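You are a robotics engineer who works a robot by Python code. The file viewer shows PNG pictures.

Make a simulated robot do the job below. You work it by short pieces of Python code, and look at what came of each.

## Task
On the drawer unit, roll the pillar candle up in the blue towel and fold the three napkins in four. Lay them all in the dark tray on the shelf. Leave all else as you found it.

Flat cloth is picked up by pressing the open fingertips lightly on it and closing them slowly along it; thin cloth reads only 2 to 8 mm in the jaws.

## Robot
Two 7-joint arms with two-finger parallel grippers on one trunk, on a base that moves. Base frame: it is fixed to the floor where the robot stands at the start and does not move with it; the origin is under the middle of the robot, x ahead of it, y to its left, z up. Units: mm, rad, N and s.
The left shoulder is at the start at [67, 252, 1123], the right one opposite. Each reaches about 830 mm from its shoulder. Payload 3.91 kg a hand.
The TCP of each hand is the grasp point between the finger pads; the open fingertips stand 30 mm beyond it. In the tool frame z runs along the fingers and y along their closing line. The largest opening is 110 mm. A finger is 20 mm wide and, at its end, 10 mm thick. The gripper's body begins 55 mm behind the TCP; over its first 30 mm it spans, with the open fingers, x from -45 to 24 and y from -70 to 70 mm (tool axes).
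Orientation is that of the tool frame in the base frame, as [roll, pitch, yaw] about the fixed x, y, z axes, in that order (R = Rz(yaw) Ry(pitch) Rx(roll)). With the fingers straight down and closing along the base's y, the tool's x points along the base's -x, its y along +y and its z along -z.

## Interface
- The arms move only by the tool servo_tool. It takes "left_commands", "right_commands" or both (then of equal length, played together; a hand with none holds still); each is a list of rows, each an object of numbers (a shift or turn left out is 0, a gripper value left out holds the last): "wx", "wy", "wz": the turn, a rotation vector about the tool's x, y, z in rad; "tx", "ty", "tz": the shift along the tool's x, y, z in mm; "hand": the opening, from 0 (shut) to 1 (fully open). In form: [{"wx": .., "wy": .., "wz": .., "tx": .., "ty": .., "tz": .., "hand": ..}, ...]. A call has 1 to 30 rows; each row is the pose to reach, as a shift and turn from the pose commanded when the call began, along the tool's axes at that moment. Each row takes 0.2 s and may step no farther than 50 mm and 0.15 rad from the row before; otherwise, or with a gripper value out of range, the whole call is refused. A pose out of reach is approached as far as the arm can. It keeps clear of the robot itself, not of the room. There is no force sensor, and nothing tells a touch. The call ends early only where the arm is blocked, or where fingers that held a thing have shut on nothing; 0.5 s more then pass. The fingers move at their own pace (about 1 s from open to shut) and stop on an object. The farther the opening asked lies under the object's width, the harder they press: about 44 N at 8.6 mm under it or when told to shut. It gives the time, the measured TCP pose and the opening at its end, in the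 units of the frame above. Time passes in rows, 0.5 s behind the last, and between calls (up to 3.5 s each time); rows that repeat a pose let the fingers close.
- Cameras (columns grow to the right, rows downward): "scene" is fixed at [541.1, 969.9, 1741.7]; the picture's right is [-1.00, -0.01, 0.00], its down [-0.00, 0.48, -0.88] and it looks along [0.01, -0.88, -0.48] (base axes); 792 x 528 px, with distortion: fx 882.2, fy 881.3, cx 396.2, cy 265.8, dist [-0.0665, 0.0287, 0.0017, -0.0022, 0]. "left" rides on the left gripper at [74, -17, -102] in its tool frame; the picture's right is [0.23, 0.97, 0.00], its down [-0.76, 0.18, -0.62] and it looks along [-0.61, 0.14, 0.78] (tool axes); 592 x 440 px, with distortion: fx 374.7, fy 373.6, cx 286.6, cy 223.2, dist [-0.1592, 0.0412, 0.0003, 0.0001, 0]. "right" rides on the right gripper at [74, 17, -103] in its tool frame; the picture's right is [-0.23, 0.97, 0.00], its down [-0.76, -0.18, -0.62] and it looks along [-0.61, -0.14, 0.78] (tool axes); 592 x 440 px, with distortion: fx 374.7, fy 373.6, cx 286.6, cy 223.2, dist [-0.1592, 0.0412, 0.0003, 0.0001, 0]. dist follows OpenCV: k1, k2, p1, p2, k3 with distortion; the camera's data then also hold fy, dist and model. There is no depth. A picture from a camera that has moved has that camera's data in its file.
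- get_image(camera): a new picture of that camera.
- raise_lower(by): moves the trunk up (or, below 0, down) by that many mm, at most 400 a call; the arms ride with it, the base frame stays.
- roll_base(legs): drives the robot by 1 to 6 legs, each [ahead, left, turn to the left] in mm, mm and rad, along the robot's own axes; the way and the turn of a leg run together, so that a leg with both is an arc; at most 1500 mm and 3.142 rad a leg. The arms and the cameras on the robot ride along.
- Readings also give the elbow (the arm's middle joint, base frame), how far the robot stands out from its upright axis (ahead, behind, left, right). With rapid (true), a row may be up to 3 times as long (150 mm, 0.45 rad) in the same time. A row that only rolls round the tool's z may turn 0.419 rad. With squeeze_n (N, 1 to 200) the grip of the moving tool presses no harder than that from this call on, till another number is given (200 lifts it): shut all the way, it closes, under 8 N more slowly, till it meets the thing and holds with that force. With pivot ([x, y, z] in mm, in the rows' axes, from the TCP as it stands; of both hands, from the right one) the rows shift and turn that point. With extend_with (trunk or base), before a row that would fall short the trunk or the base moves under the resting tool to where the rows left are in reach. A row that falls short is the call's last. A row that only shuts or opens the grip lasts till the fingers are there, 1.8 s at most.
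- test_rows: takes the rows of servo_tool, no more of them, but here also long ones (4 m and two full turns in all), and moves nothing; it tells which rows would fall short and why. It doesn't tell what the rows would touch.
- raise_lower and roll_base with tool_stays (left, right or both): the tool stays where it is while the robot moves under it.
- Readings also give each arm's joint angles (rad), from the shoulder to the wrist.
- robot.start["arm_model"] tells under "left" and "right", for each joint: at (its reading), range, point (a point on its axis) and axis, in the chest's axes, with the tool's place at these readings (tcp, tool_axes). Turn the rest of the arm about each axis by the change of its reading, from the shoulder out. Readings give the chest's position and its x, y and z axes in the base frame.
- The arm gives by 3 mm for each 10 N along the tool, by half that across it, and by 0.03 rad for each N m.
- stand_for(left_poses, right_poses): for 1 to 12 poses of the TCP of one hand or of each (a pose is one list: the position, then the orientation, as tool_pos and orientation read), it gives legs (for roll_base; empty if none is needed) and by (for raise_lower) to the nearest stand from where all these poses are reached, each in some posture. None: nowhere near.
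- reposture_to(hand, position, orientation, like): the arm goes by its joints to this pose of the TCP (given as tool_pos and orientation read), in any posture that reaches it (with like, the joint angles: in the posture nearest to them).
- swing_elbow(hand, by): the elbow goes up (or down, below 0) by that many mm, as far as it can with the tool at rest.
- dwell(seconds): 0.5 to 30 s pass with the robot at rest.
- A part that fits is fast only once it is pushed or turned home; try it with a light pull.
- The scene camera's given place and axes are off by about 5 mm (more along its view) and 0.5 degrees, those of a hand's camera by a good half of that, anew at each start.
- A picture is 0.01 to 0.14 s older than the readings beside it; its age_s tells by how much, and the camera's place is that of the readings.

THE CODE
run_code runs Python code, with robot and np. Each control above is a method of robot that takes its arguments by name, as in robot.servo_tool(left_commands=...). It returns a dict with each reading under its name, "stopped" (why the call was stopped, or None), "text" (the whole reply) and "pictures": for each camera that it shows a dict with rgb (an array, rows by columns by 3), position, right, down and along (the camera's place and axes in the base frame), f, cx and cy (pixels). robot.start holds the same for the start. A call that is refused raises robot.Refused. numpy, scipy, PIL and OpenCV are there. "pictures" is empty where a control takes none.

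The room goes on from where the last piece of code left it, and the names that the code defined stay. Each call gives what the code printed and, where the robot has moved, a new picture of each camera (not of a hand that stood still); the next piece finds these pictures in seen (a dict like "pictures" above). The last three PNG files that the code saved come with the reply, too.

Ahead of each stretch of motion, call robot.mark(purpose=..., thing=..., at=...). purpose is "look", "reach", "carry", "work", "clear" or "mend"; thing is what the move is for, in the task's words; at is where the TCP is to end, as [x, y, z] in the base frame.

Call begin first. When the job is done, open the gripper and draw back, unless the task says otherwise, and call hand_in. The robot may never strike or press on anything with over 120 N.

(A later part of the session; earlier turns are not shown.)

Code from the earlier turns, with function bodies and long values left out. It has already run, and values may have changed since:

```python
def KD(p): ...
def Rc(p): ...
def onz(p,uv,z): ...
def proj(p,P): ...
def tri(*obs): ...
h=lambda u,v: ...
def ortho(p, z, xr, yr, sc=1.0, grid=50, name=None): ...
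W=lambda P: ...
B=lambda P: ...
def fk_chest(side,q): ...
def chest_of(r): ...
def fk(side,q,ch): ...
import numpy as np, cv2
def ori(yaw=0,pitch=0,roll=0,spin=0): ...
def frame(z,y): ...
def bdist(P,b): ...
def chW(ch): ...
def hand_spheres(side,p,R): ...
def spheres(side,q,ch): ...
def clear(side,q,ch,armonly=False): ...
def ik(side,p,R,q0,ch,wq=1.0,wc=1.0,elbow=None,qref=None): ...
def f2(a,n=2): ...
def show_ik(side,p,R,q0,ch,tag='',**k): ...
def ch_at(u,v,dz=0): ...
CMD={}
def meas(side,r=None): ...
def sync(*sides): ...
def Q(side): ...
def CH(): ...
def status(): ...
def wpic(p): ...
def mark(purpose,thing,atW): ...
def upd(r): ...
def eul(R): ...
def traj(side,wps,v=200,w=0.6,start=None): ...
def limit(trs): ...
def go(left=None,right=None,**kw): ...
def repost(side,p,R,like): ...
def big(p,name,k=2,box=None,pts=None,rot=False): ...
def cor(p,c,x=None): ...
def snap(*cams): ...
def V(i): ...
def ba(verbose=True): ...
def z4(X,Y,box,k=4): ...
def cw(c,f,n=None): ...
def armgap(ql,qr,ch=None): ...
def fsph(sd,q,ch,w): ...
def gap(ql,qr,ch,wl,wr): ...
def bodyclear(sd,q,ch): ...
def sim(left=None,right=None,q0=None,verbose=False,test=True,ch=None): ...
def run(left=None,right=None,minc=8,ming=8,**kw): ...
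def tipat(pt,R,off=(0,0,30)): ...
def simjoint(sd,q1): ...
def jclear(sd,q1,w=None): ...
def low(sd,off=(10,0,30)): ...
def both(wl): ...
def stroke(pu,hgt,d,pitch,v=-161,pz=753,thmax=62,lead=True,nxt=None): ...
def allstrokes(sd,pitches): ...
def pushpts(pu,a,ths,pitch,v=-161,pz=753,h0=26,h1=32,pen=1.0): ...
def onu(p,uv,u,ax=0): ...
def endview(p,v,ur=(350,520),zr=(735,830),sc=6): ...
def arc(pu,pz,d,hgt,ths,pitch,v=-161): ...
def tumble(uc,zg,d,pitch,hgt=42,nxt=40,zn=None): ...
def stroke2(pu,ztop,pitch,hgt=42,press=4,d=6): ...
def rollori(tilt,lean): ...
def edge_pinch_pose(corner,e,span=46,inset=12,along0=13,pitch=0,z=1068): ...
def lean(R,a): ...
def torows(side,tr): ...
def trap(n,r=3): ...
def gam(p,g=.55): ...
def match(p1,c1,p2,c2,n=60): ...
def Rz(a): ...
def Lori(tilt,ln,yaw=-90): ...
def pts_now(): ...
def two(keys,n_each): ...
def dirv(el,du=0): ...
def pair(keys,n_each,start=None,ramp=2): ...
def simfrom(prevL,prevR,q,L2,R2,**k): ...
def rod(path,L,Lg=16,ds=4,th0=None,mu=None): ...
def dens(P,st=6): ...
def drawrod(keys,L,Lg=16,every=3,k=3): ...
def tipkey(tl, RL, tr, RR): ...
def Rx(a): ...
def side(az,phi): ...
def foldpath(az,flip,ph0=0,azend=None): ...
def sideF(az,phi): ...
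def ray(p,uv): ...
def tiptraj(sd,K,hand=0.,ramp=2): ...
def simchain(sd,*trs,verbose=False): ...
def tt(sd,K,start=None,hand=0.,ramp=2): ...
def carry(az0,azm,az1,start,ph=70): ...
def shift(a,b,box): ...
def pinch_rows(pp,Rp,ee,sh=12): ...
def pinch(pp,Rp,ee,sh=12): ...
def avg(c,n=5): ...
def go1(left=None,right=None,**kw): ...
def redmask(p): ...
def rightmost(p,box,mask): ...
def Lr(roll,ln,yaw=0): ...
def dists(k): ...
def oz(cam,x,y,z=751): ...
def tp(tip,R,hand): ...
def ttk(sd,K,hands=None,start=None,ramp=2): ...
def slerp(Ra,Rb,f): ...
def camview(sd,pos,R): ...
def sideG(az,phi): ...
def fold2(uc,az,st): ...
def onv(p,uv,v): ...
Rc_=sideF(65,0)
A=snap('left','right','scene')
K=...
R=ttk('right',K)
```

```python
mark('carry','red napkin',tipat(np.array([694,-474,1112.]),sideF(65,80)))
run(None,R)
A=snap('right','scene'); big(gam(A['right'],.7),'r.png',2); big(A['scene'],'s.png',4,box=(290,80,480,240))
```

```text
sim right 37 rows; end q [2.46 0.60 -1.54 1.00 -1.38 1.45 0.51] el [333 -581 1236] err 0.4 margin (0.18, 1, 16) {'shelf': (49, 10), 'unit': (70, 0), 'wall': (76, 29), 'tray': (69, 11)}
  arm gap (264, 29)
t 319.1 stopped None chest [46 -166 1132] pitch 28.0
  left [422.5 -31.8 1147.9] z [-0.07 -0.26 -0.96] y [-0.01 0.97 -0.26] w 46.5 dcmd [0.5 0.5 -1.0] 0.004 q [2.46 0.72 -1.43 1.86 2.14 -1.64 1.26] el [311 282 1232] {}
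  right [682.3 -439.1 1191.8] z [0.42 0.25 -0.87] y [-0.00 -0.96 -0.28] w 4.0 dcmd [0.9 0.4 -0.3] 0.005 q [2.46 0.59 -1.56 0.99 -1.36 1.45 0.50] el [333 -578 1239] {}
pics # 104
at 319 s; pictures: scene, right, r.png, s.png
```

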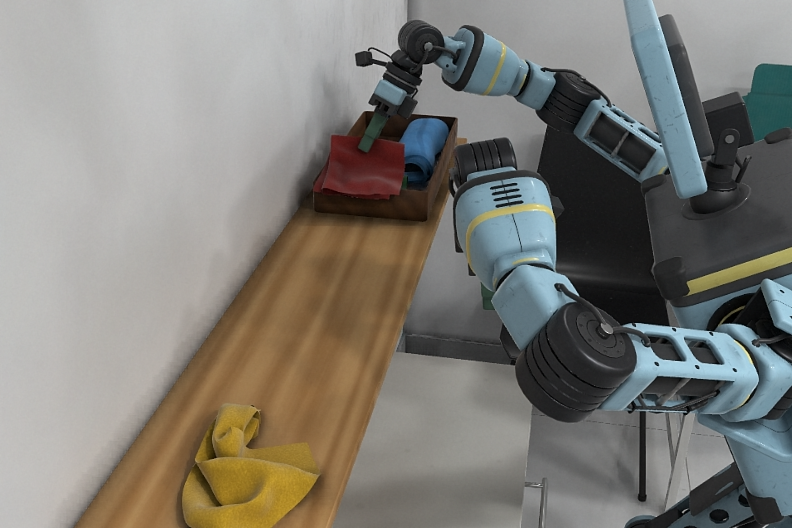

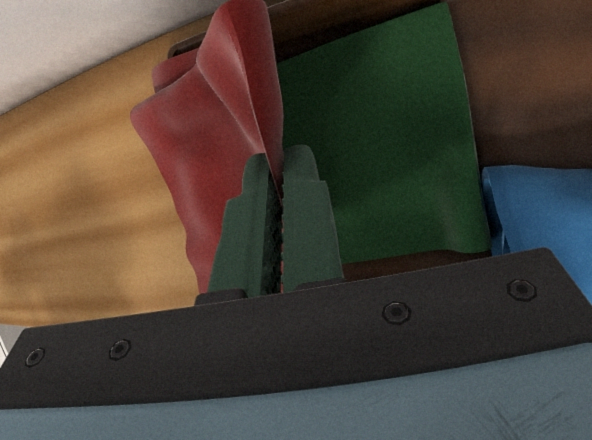

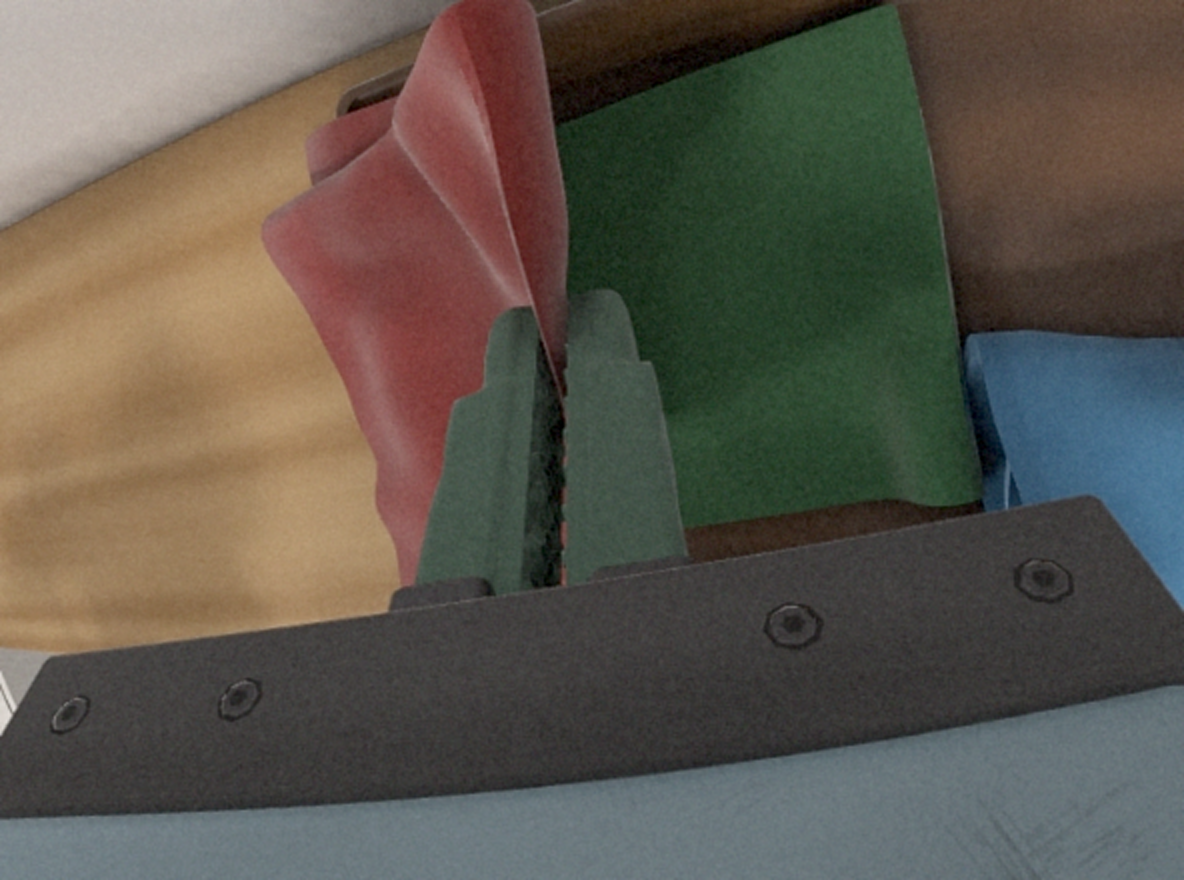

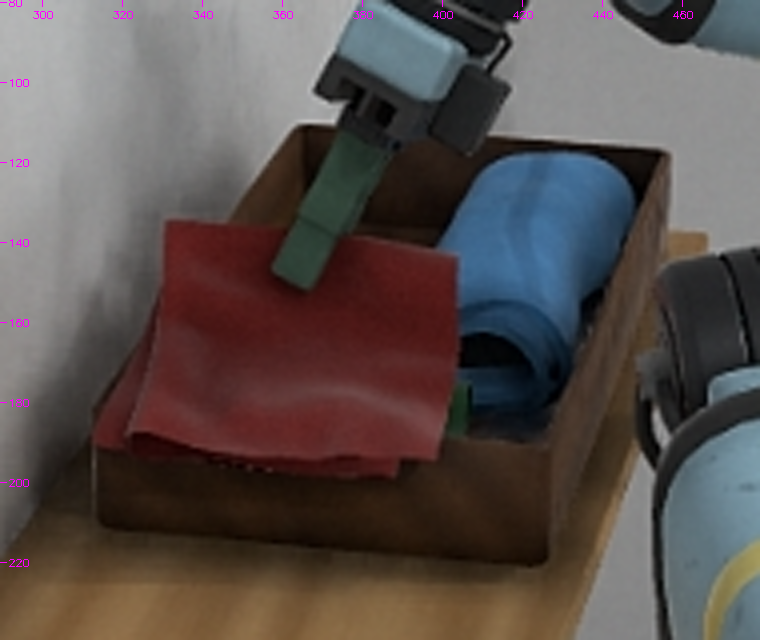

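```python
R=ttk('right',[((689,-460,1138),sideF(65,77),3),((688,-477,1111),sideF(65,80),3)])
run(None,R)
A=snap('right','scene'); big(gam(A['right'],.7),'r.png',2); big(A['scene'],'s.png',4,box=(290,80,480,240))
```

```text
sim right 6 rows; end q [2.42 0.72 -1.61 1.15 -1.44 1.39 0.49] el [319 -614 1216] err 0.0 margin (0.51, 1, 0) {'wall': (77, 0), 'tray': (36, 5)}
  arm gap (345, 0)
t 321.2 stopped None chest [46 -167 1132] pitch 28.0
  left [422.5 -31.9 1147.9] z [-0.07 -0.26 -0.96] y [-0.01 0.97 -0.26] w 46.5 dcmd [0.5 0.4 -1.0] 0.004 q [2.46 0.72 -1.43 1.86 2.14 -1.64 1.26] el [311 282 1232] {}
  right [675.8 -481.8 1137.9] z [0.42 0.16 -0.89] y [0.00 -0.99 -0.17] w 4.0 dcmd [0.5 -0.1 0.1] 0.002 q [2.41 0.71 -1.60 1.15 -1.45 1.40 0.49] el [319 -613 1215] {'tray': 36}
pics # 105
at 321 s; pictures: scene, right, r.png, s.png
```

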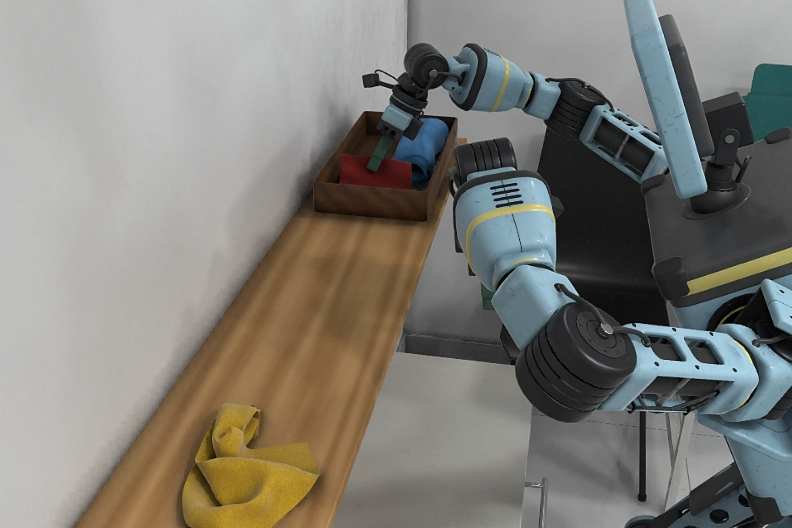

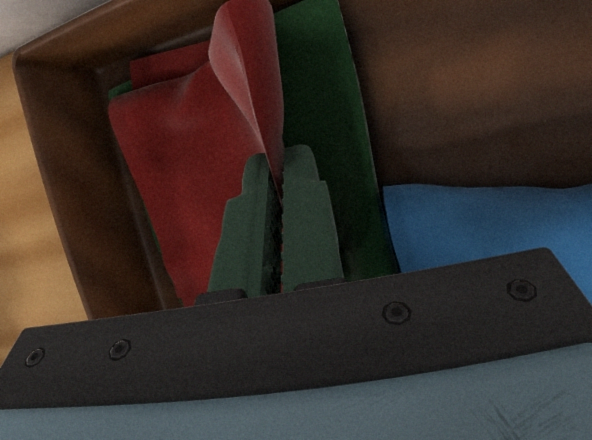

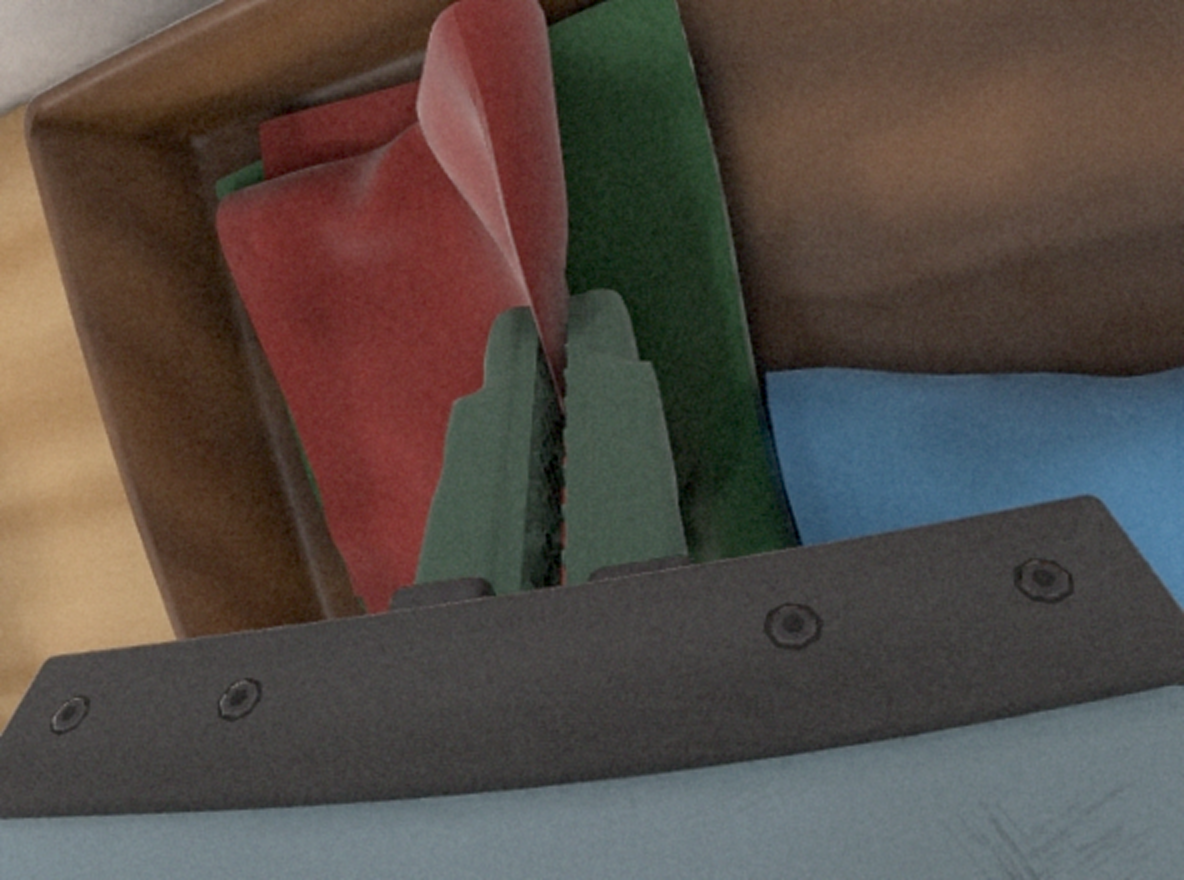

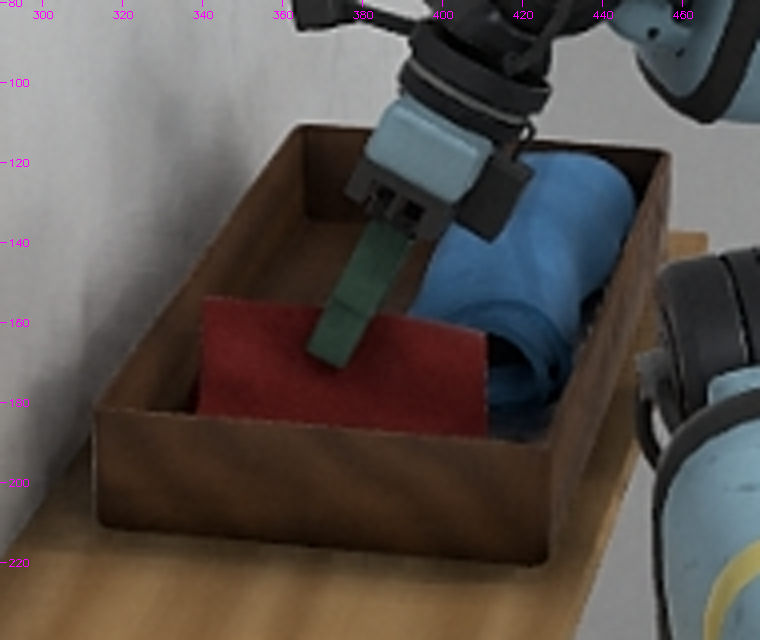

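```python
Rr=sideF(65,80)
R=[tp((688,-478,1108),Rr,.06),tp((688,-484,1109),Rr,.16),tp((688,-490,1112),Rr,.26),tp((688,-493,1117),Rr,.3),tp((686,-494,1135),Rr,.3),tp((680,-492,1165),Rr,.3),tp((668,-487,1195),sideF(66,79),.3),tp((655,-482,1210),sideF(67,78),.3)]
mark('clear','red napkin',R[-1][0]); run(None,R)
A=snap('right','scene'); big(gam(A['right'],.7),'r.png',2); big(A['scene'],'s.png',4,box=(290,80,480,240))
```

```text
sim right 8 rows; end q [2.57 0.66 -1.55 1.01 -1.37 1.61 0.44] el [309 -600 1259] err 0.0 margin (0.4, 6, 7) {'tray': (33, 0)}
  arm gap (371, 0)
t 323.3 stopped None chest [46 -167 1132] pitch 28.0
  left [422.3 -32.0 1147.8] z [-0.07 -0.26 -0.96] y [-0.01 0.97 -0.26] w 46.5 dcmd [0.3 0.2 -1.1] 0.004 q [2.46 0.72 -1.43 1.86 2.14 -1.64 1.26] el [311 282 1232] {}
  right [643.6 -487.6 1237.2] z [0.39 0.19 -0.90] y [-0.01 -0.98 -0.21] w 33.0 dcmd [0.3 0.1 0.2] 0.005 q [2.56 0.66 -1.54 1.00 -1.38 1.62 0.45] el [311 -599 1258] {}
pics # 106
at 323 s; pictures: scene, right, r.png, s.png
```

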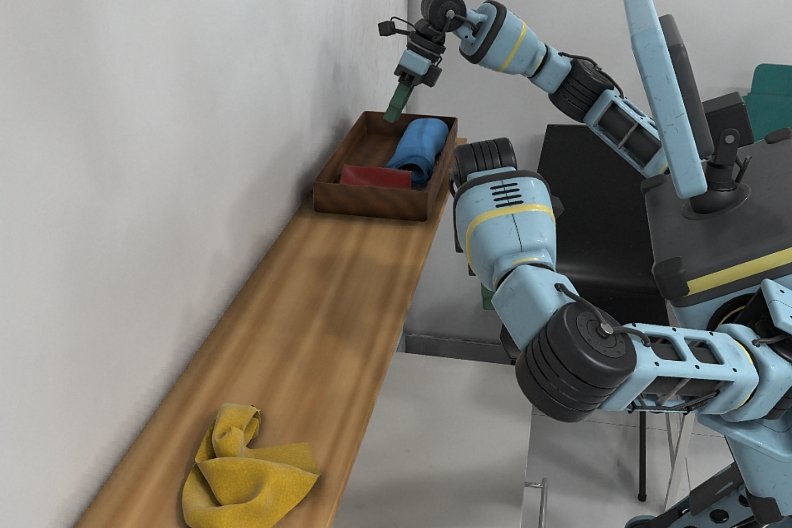

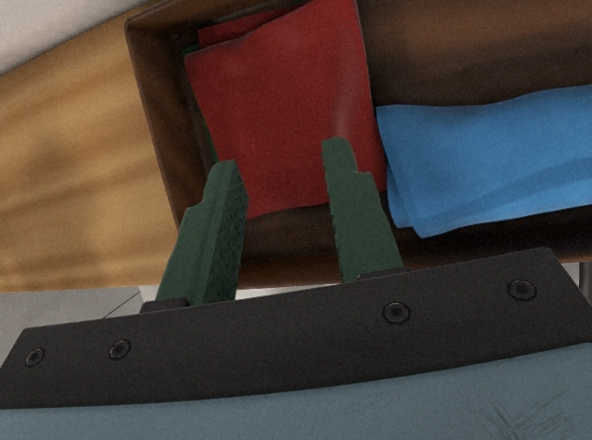

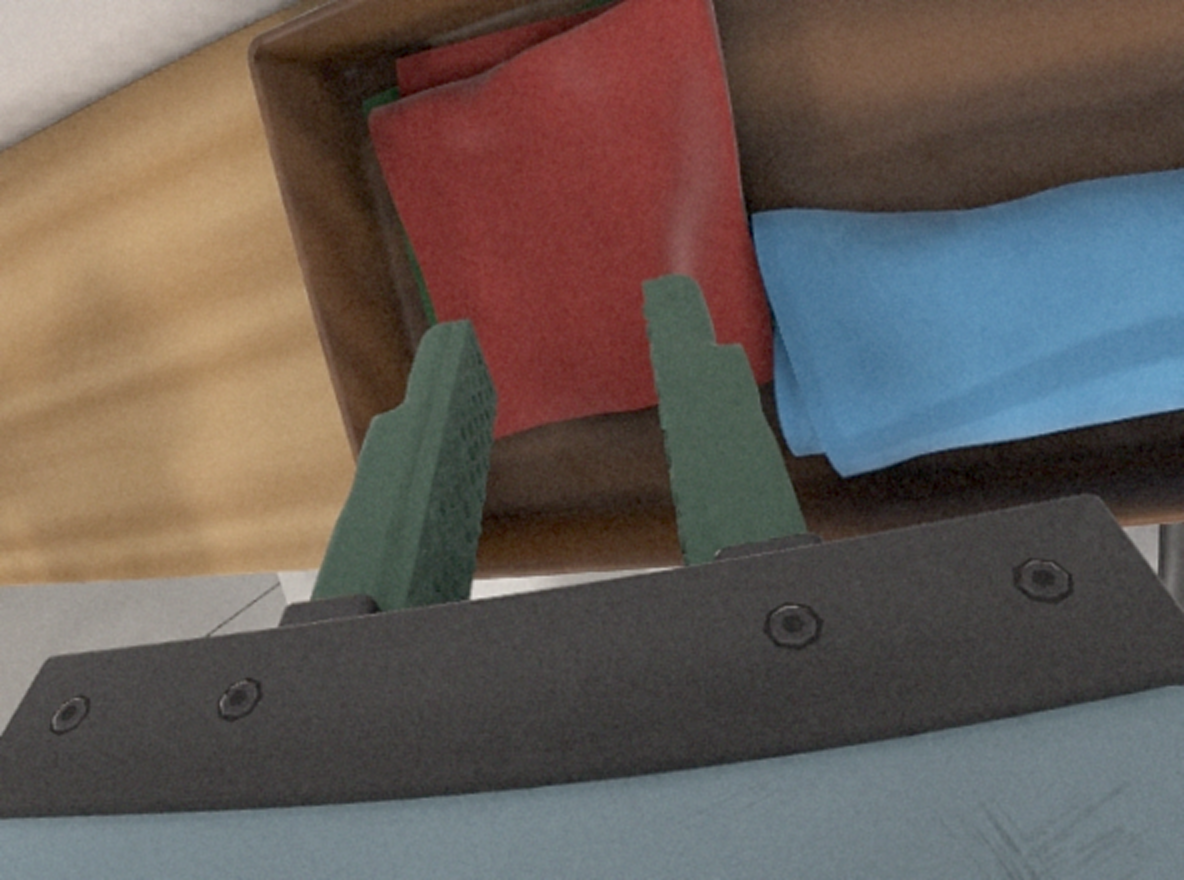

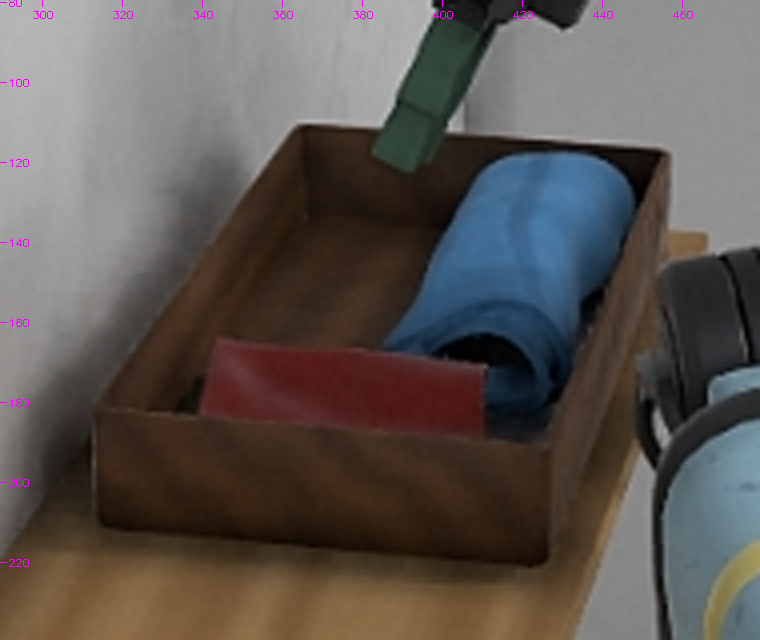

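```python
S_=A['scene']
c0=onz(S_,np.array((306.5,442.5)),1071.5); c1=onz(S_,np.array((262,448.)),1071.5); c2=onz(S_,np.array((318,470.)),1071.5)
print(c0,c1,c2)
e=(c1-c0)[:2]; e/=np.linalg.norm(e); print(e)
cY=c0[:2]-[5,0]
pp,Rp,ee=edge_pinch_pose(cY,e); print(pp,np.round(Rp,2))
hov=pp+[0,0,40]
RLa=CMD['left'][1]
L=ttk('left',[((500,120,1160),slerp(RLa,Rp,.45),8),((600,262,1135),slerp(RLa,Rp,.9),7),(hov+[0,0,-30],Rp,4)],hands=(.43,.43))
Ra=CMD['right'][1]; Rw=rollori(92,0)
R=ttk('right',[((540,-475,1215),slerp(Ra,Rw,.1),4),((440,-470,1150),slerp(Ra,Rw,.35),5),((405,-430,1010),slerp(Ra,Rw,.75),6),((400,-380,960),Rw,4)],hands=(.3,.3,.5))
r=sim(L,R)
```

```text
[ 606.9  268.8 1071.5] [ 654.9  288.4 1071.5] [ 581.3  312.3 1071.5]
[0.9 0.4]
[ 630.8  293.5 1098. ] [[ 0.4 -0.9  0. ]
 [-0.9 -0.4  0. ]
 [ 0.   0.  -1. ]]
sim left 19 rows; end q [2.51 0.51 -2.08 0.43 1.98 -1.82 1.82] el [342 226 1242] err 0.1 margin (0.18, 6, 9) {}
sim right 19 rows; end q [2.08 1.32 -2.14 1.91 0.19 1.04 -2.20] el [171 -735 1109] err 0.2 margin (0.29, 4, 11) {}
  arm gap (376, 0)
at 323 s; pictures: scene
```

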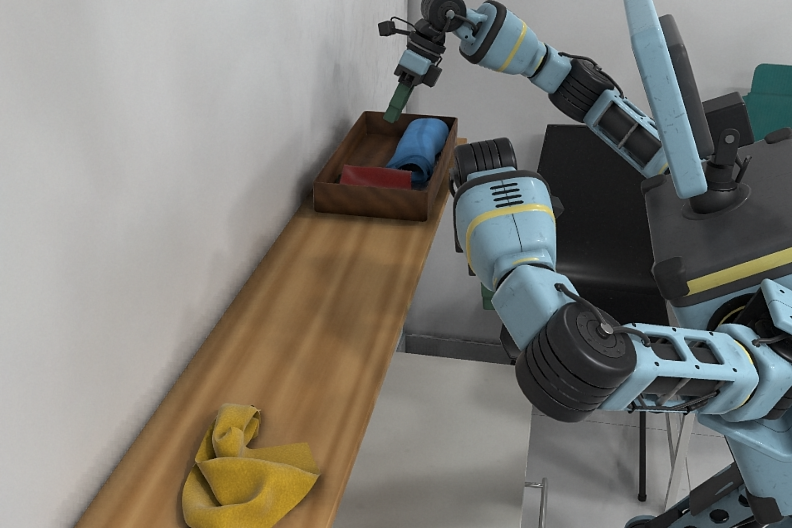

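```python
mark('reach','yellow napkin',hov)
run(L,R)
A=snap('left','scene'); big(A['left'],'l.png',2); big(A['scene'],'s.png',2)
```

```text
sim left 19 rows; end q [2.51 0.51 -2.08 0.43 1.98 -1.82 1.82] el [342 226 1242] err 0.1 margin (0.18, 6, 9) {}
sim right 19 rows; end q [2.08 1.32 -2.14 1.91 0.19 1.04 -2.20] el [171 -735 1109] err 0.2 margin (0.29, 4, 11) {}
  arm gap (376, 0)
t 327.6 stopped None chest [46 -166 1132] pitch 28.0
  left [631.4 293.3 1136.4] z [-0.01 0.00 -1.00] y [-0.93 -0.38 0.00] w 46.5 dcmd [0.7 -0.2 -1.6] 0.006 q [2.45 0.52 -1.79 0.40 1.72 -1.88 1.82] el [347 225 1231] {}
  right [400.2 -409.6 958.9] z [-0.00 1.00 0.04] y [1.00 0.00 0.00] w 55.1 dcmd [0.2 0.4 -0.1] 0.002 q [2.08 1.32 -2.14 1.91 0.19 1.04 -2.20] el [171 -734 1109] {}
pics # 107
at 328 s; pictures: scene, right, left, l.png, s.png
```

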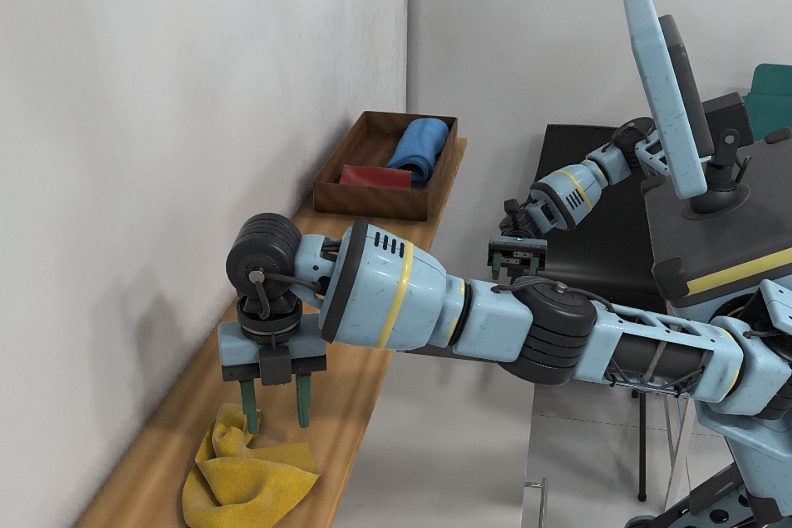

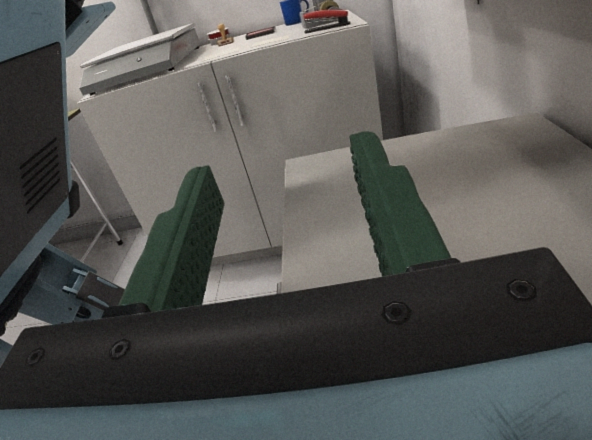

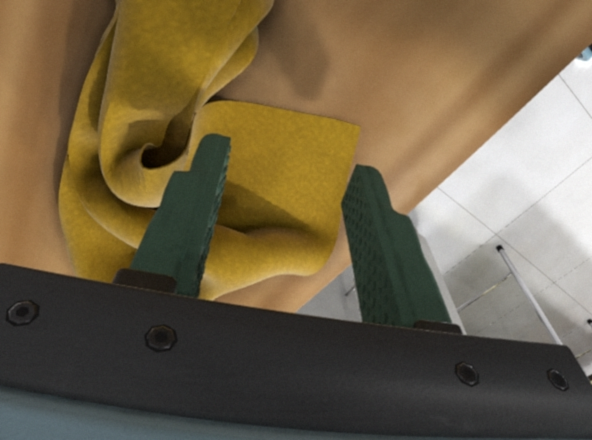

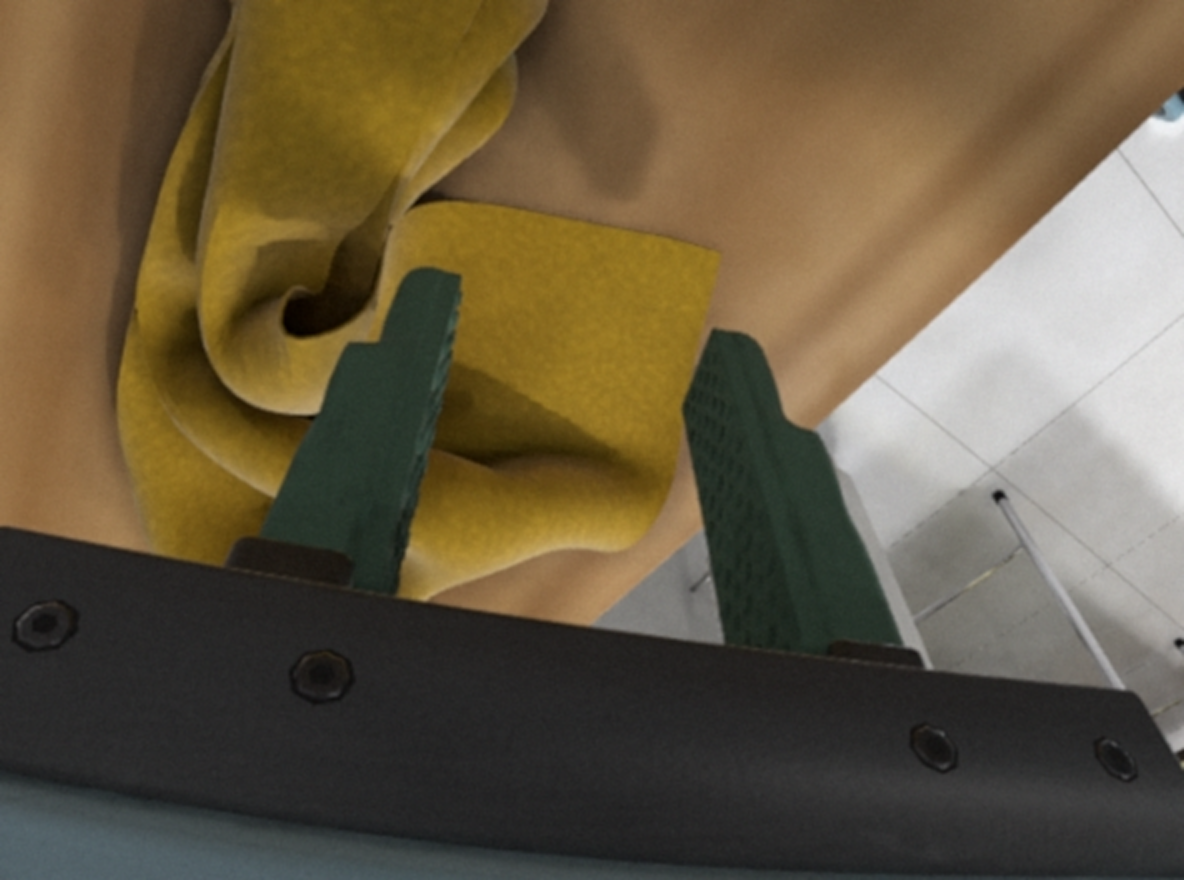

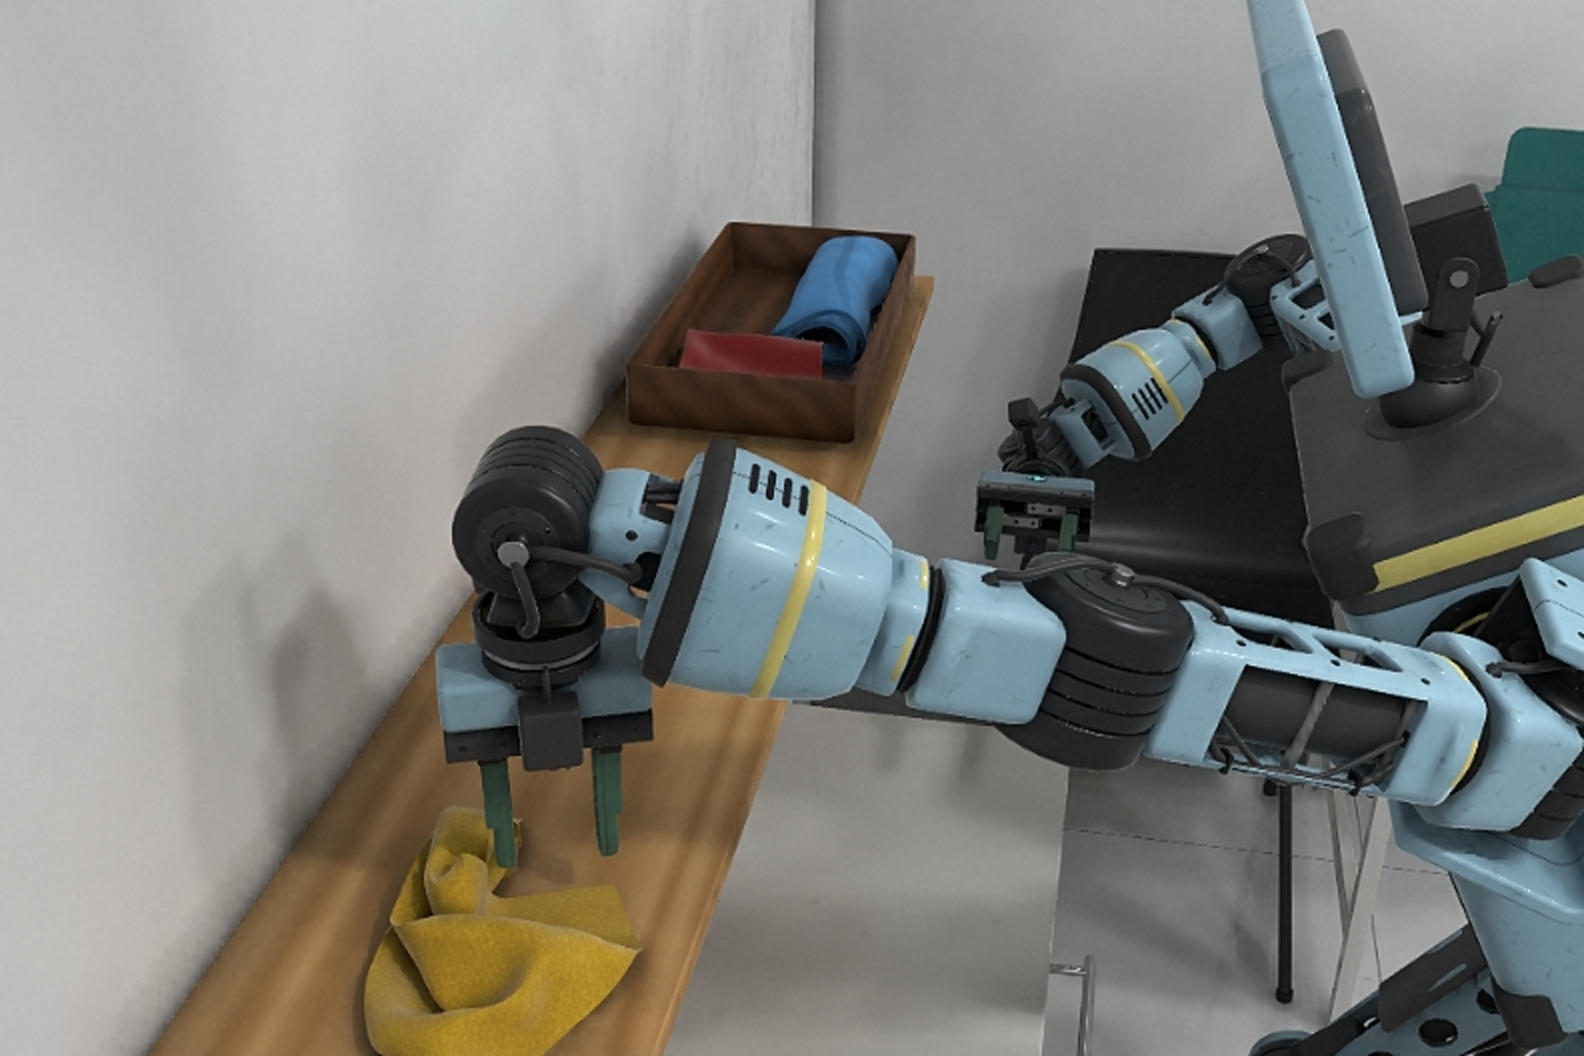

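```python
c0=oz('left',720,254,1071.5); c1=oz('left',460,200,1072.5); c2=oz('left',690,390,1071.5); c3=oz('left',400,215,1080)
print(c0,c1,c2,c3)
e=(c1-c0)[:2]; print(np.linalg.norm(e)); e/=np.linalg.norm(e); print(e,np.degrees(np.arctan2(e[1],e[0])))
pp,Rp,ee=edge_pinch_pose(c0[:2],e,along0=12); print(pp)
tips=[pp+Rp@[x,y,30] for x in (-10,10) for y in (-33,-23,23,33)]
big(A['left'],'l.png',2,pts=proj(A['left'],np.array(tips)+[0,0,3]))
```

```text
[ 605.9  272.7 1071.5] [ 660.9  295.5 1072.5] [ 586.8  305.7 1071.5] [ 670.3  302.6 1080. ]
59.53855893452579
[0.9 0.4] 22.51622928416507
[ 633.6  297.2 1098. ]
Traceback (most recent call last):
  File "code196", line 6, in <module>
    big(A['left'],'l.png',2,pts=proj(A['left'],np.array(tips)+[0,0,3]))
    ~~~^^^^^^^^^^^^^^^^^^^^^^^^^^^^^^^^^^^^^^^^^^^^^^^^^^^^^^^^^^^^^^^^
ValueError: cannot reshape array of size 16 into shape (3)
at 328 s; pictures: none, as the robot has not moved
```

```python
pp,Rp,ee=edge_pinch_pose(c0[:2],e,along0=11)
tips=np.array([pp+Rp@[x,y,30] for x in (-10,10) for y in (-33,-23,23,33)])+[0,0,3]
big(A['left'],'l.png',4,box=(150,60,400,240),pts=tips)
r=sim(traj('left',[(pp+[0,0,12],Rp,.43,2),(pp,Rp,.43,2)]),None)
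```

```text
sim left 4 rows; end q [2.42 0.62 -1.84 0.60 1.78 -1.78 1.92] el [335 255 1217] err 0.1 margin (0.17, 6, 0) {}
  arm gap (533, 0)
at 328 s; pictures: scene, l.png
```

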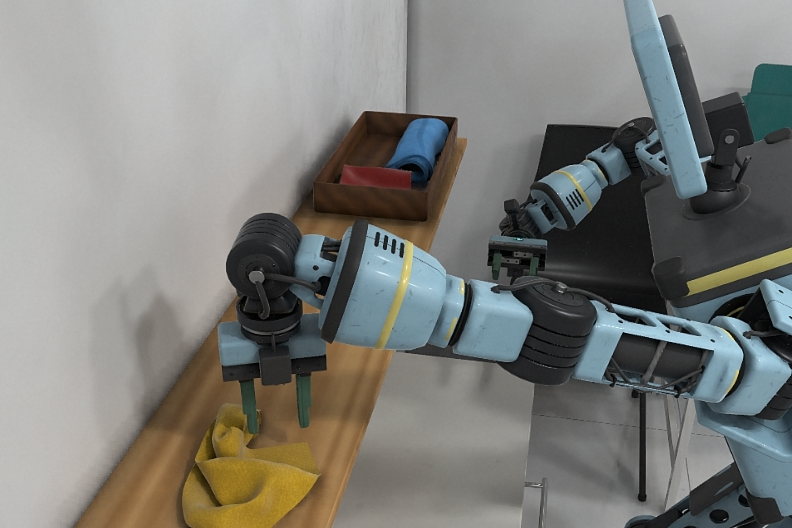

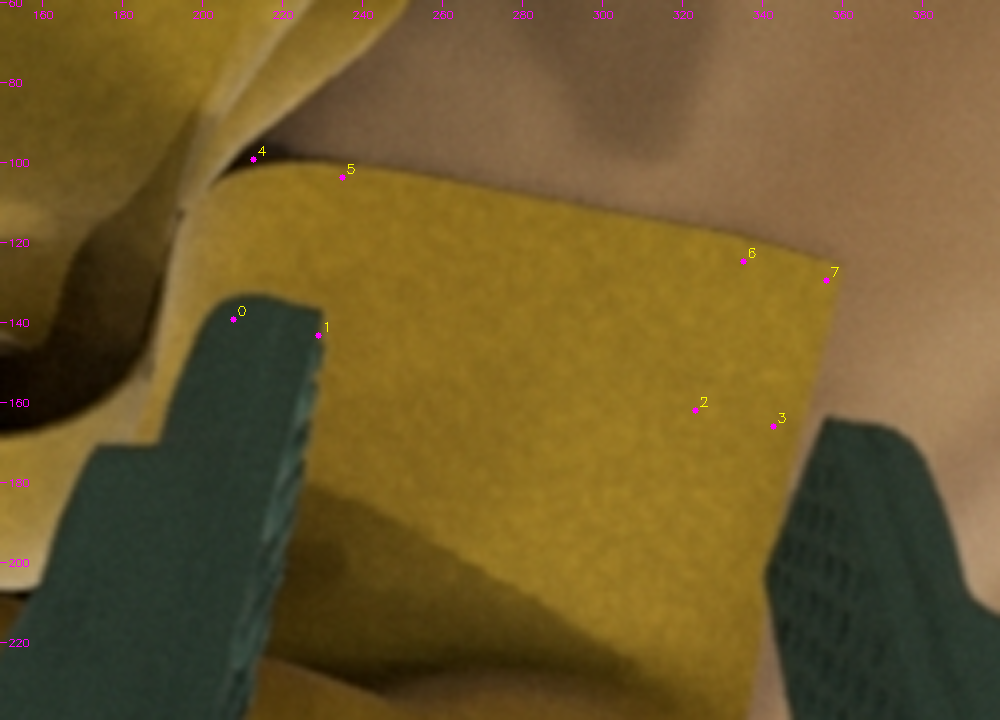

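```python
mark('reach','yellow napkin',pp)
pinch(pp,Rp,ee)
A=snap('left','scene'); big(A['left'],'l.png',2); big(A['scene'],'s.png',4,box=(160,370,350,528))
```

```text
cmd tip 1067.0 dz 2.4
t 330.5 stopped None chest [45 -167 1132] pitch 28.0
  left [643.0 300.1 1099.3] z [0.01 -0.01 -1.00] y [-0.92 -0.39 -0.00] w 2.3 dcmd [-0.8 -1.3 2.3] 0.008 q [2.37 0.51 -1.76 0.35 1.71 -1.81 1.80] el [356 222 1211] {}
  right [399.8 -410.2 958.9] z [0.00 1.00 0.03] y [1.00 -0.00 -0.00] w 55.1 dcmd [-0.2 -0.2 -0.1] 0.001 q [2.08 1.32 -2.14 1.92 0.19 1.04 -2.20] el [171 -734 1109] {}
pics # 108
at 331 s; pictures: scene, left, l.png, s.png
```

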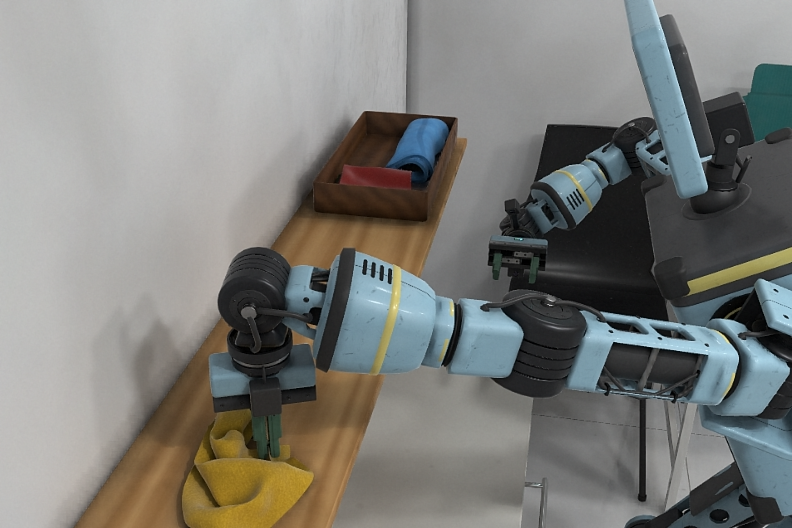

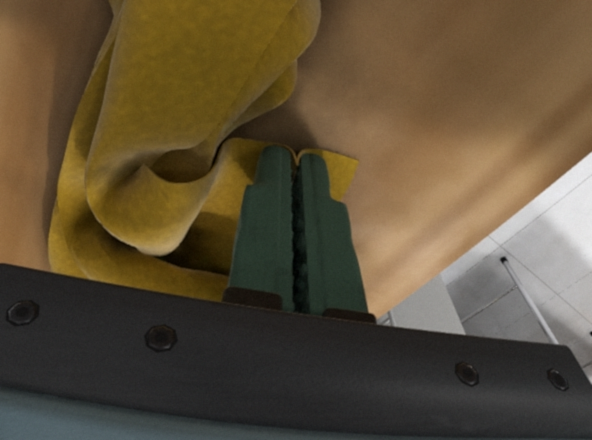

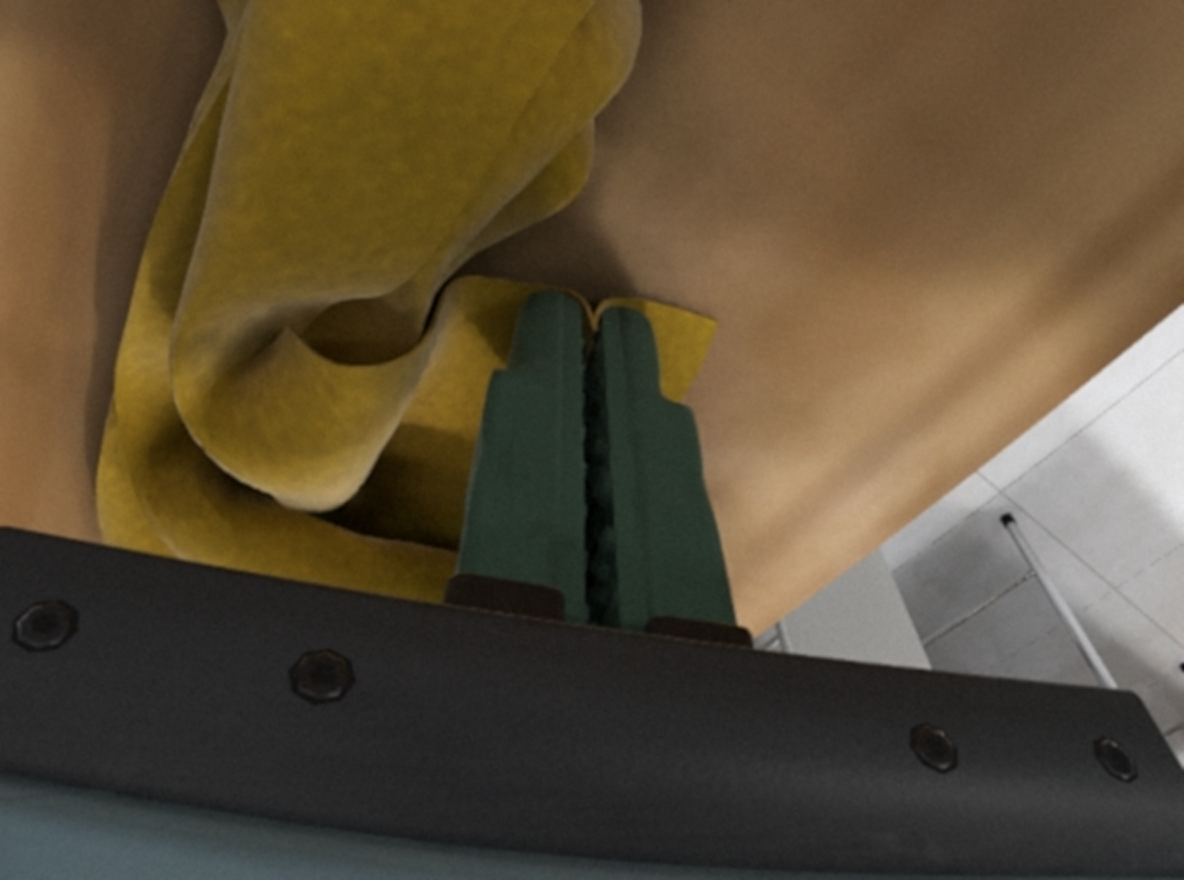

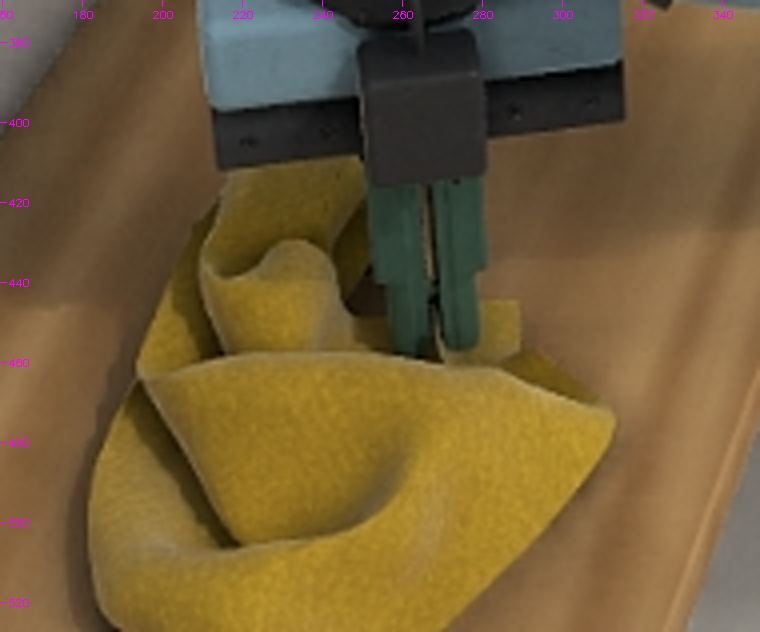

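```python
Ry=CMD['left'][1]
K=[((622,268,1125),ori(110),4),((580,195,1205),ori(105),5),((510,80,1232),ori(99),6),((455,-15,1200),ori(95),5),((440,-50,1180),ori(93),3)]
L=ttk('left',K,hands=(0,0))
r=sim(L,None)
```

```text
sim left 23 rows; end q [2.78 0.48 -1.69 1.61 2.22 -1.76 2.78] el [298 213 1323] err 0.1 margin (0.05, 6, 8) {}
  arm gap (388, 22)
at 331 s; pictures: scene
```

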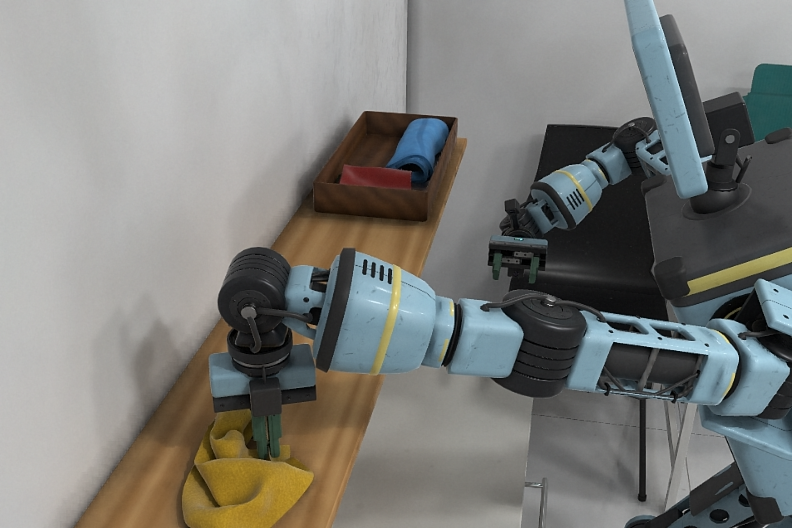

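```python
K=[((622,268,1125),lean(ori(110),4),4),((580,195,1205),lean(ori(105),12),5),((510,80,1232),lean(ori(99),12),6),((455,-15,1200),lean(ori(95),4),5),((440,-50,1180),ori(93),3)]
L=ttk('left',K,hands=(0,0))
r=sim(L,None)
if r['ok']:
    mark('carry','yellow napkin',L[-1][0]); run(L,None)
    upd(robot.dwell(seconds=3))
    A=snap('left','right','scene'); big(A['left'],'l.png',2); big(A['right'],'r.png',2); big(A['scene'],'s.png',2)
```

```text
sim left 23 rows; end q [2.76 0.48 -1.66 1.61 2.20 -1.78 2.79] el [301 213 1319] err 0.1 margin (0.15, 6, 15) {}
  arm gap (388, 22)
sim left 23 rows; end q [2.76 0.48 -1.66 1.61 2.20 -1.78 2.79] el [301 213 1319] err 0.1 margin (0.15, 6, 15) {}
  arm gap (388, 22)
t 335.6 stopped None chest [46 -166 1132] pitch 28.0
  left [440.3 -49.9 1209.0] z [-0.00 -0.00 -1.00] y [-1.00 -0.05 0.00] w 2.3 dcmd [0.3 0.1 -1.0] 0.005 q [2.72 0.49 -1.61 1.61 2.18 -1.80 2.81] el [307 215 1310] {}
  right [400.3 -409.4 959.0] z [0.00 1.00 0.03] y [1.00 -0.00 -0.00] w 55.1 dcmd [0.3 0.6 0.0] 0.001 q [2.08 1.32 -2.14 1.92 0.19 1.04 -2.20] el [171 -734 1109] {}
pics # 109
at 339 s; pictures: scene, left, l.png, r.png, s.png
```

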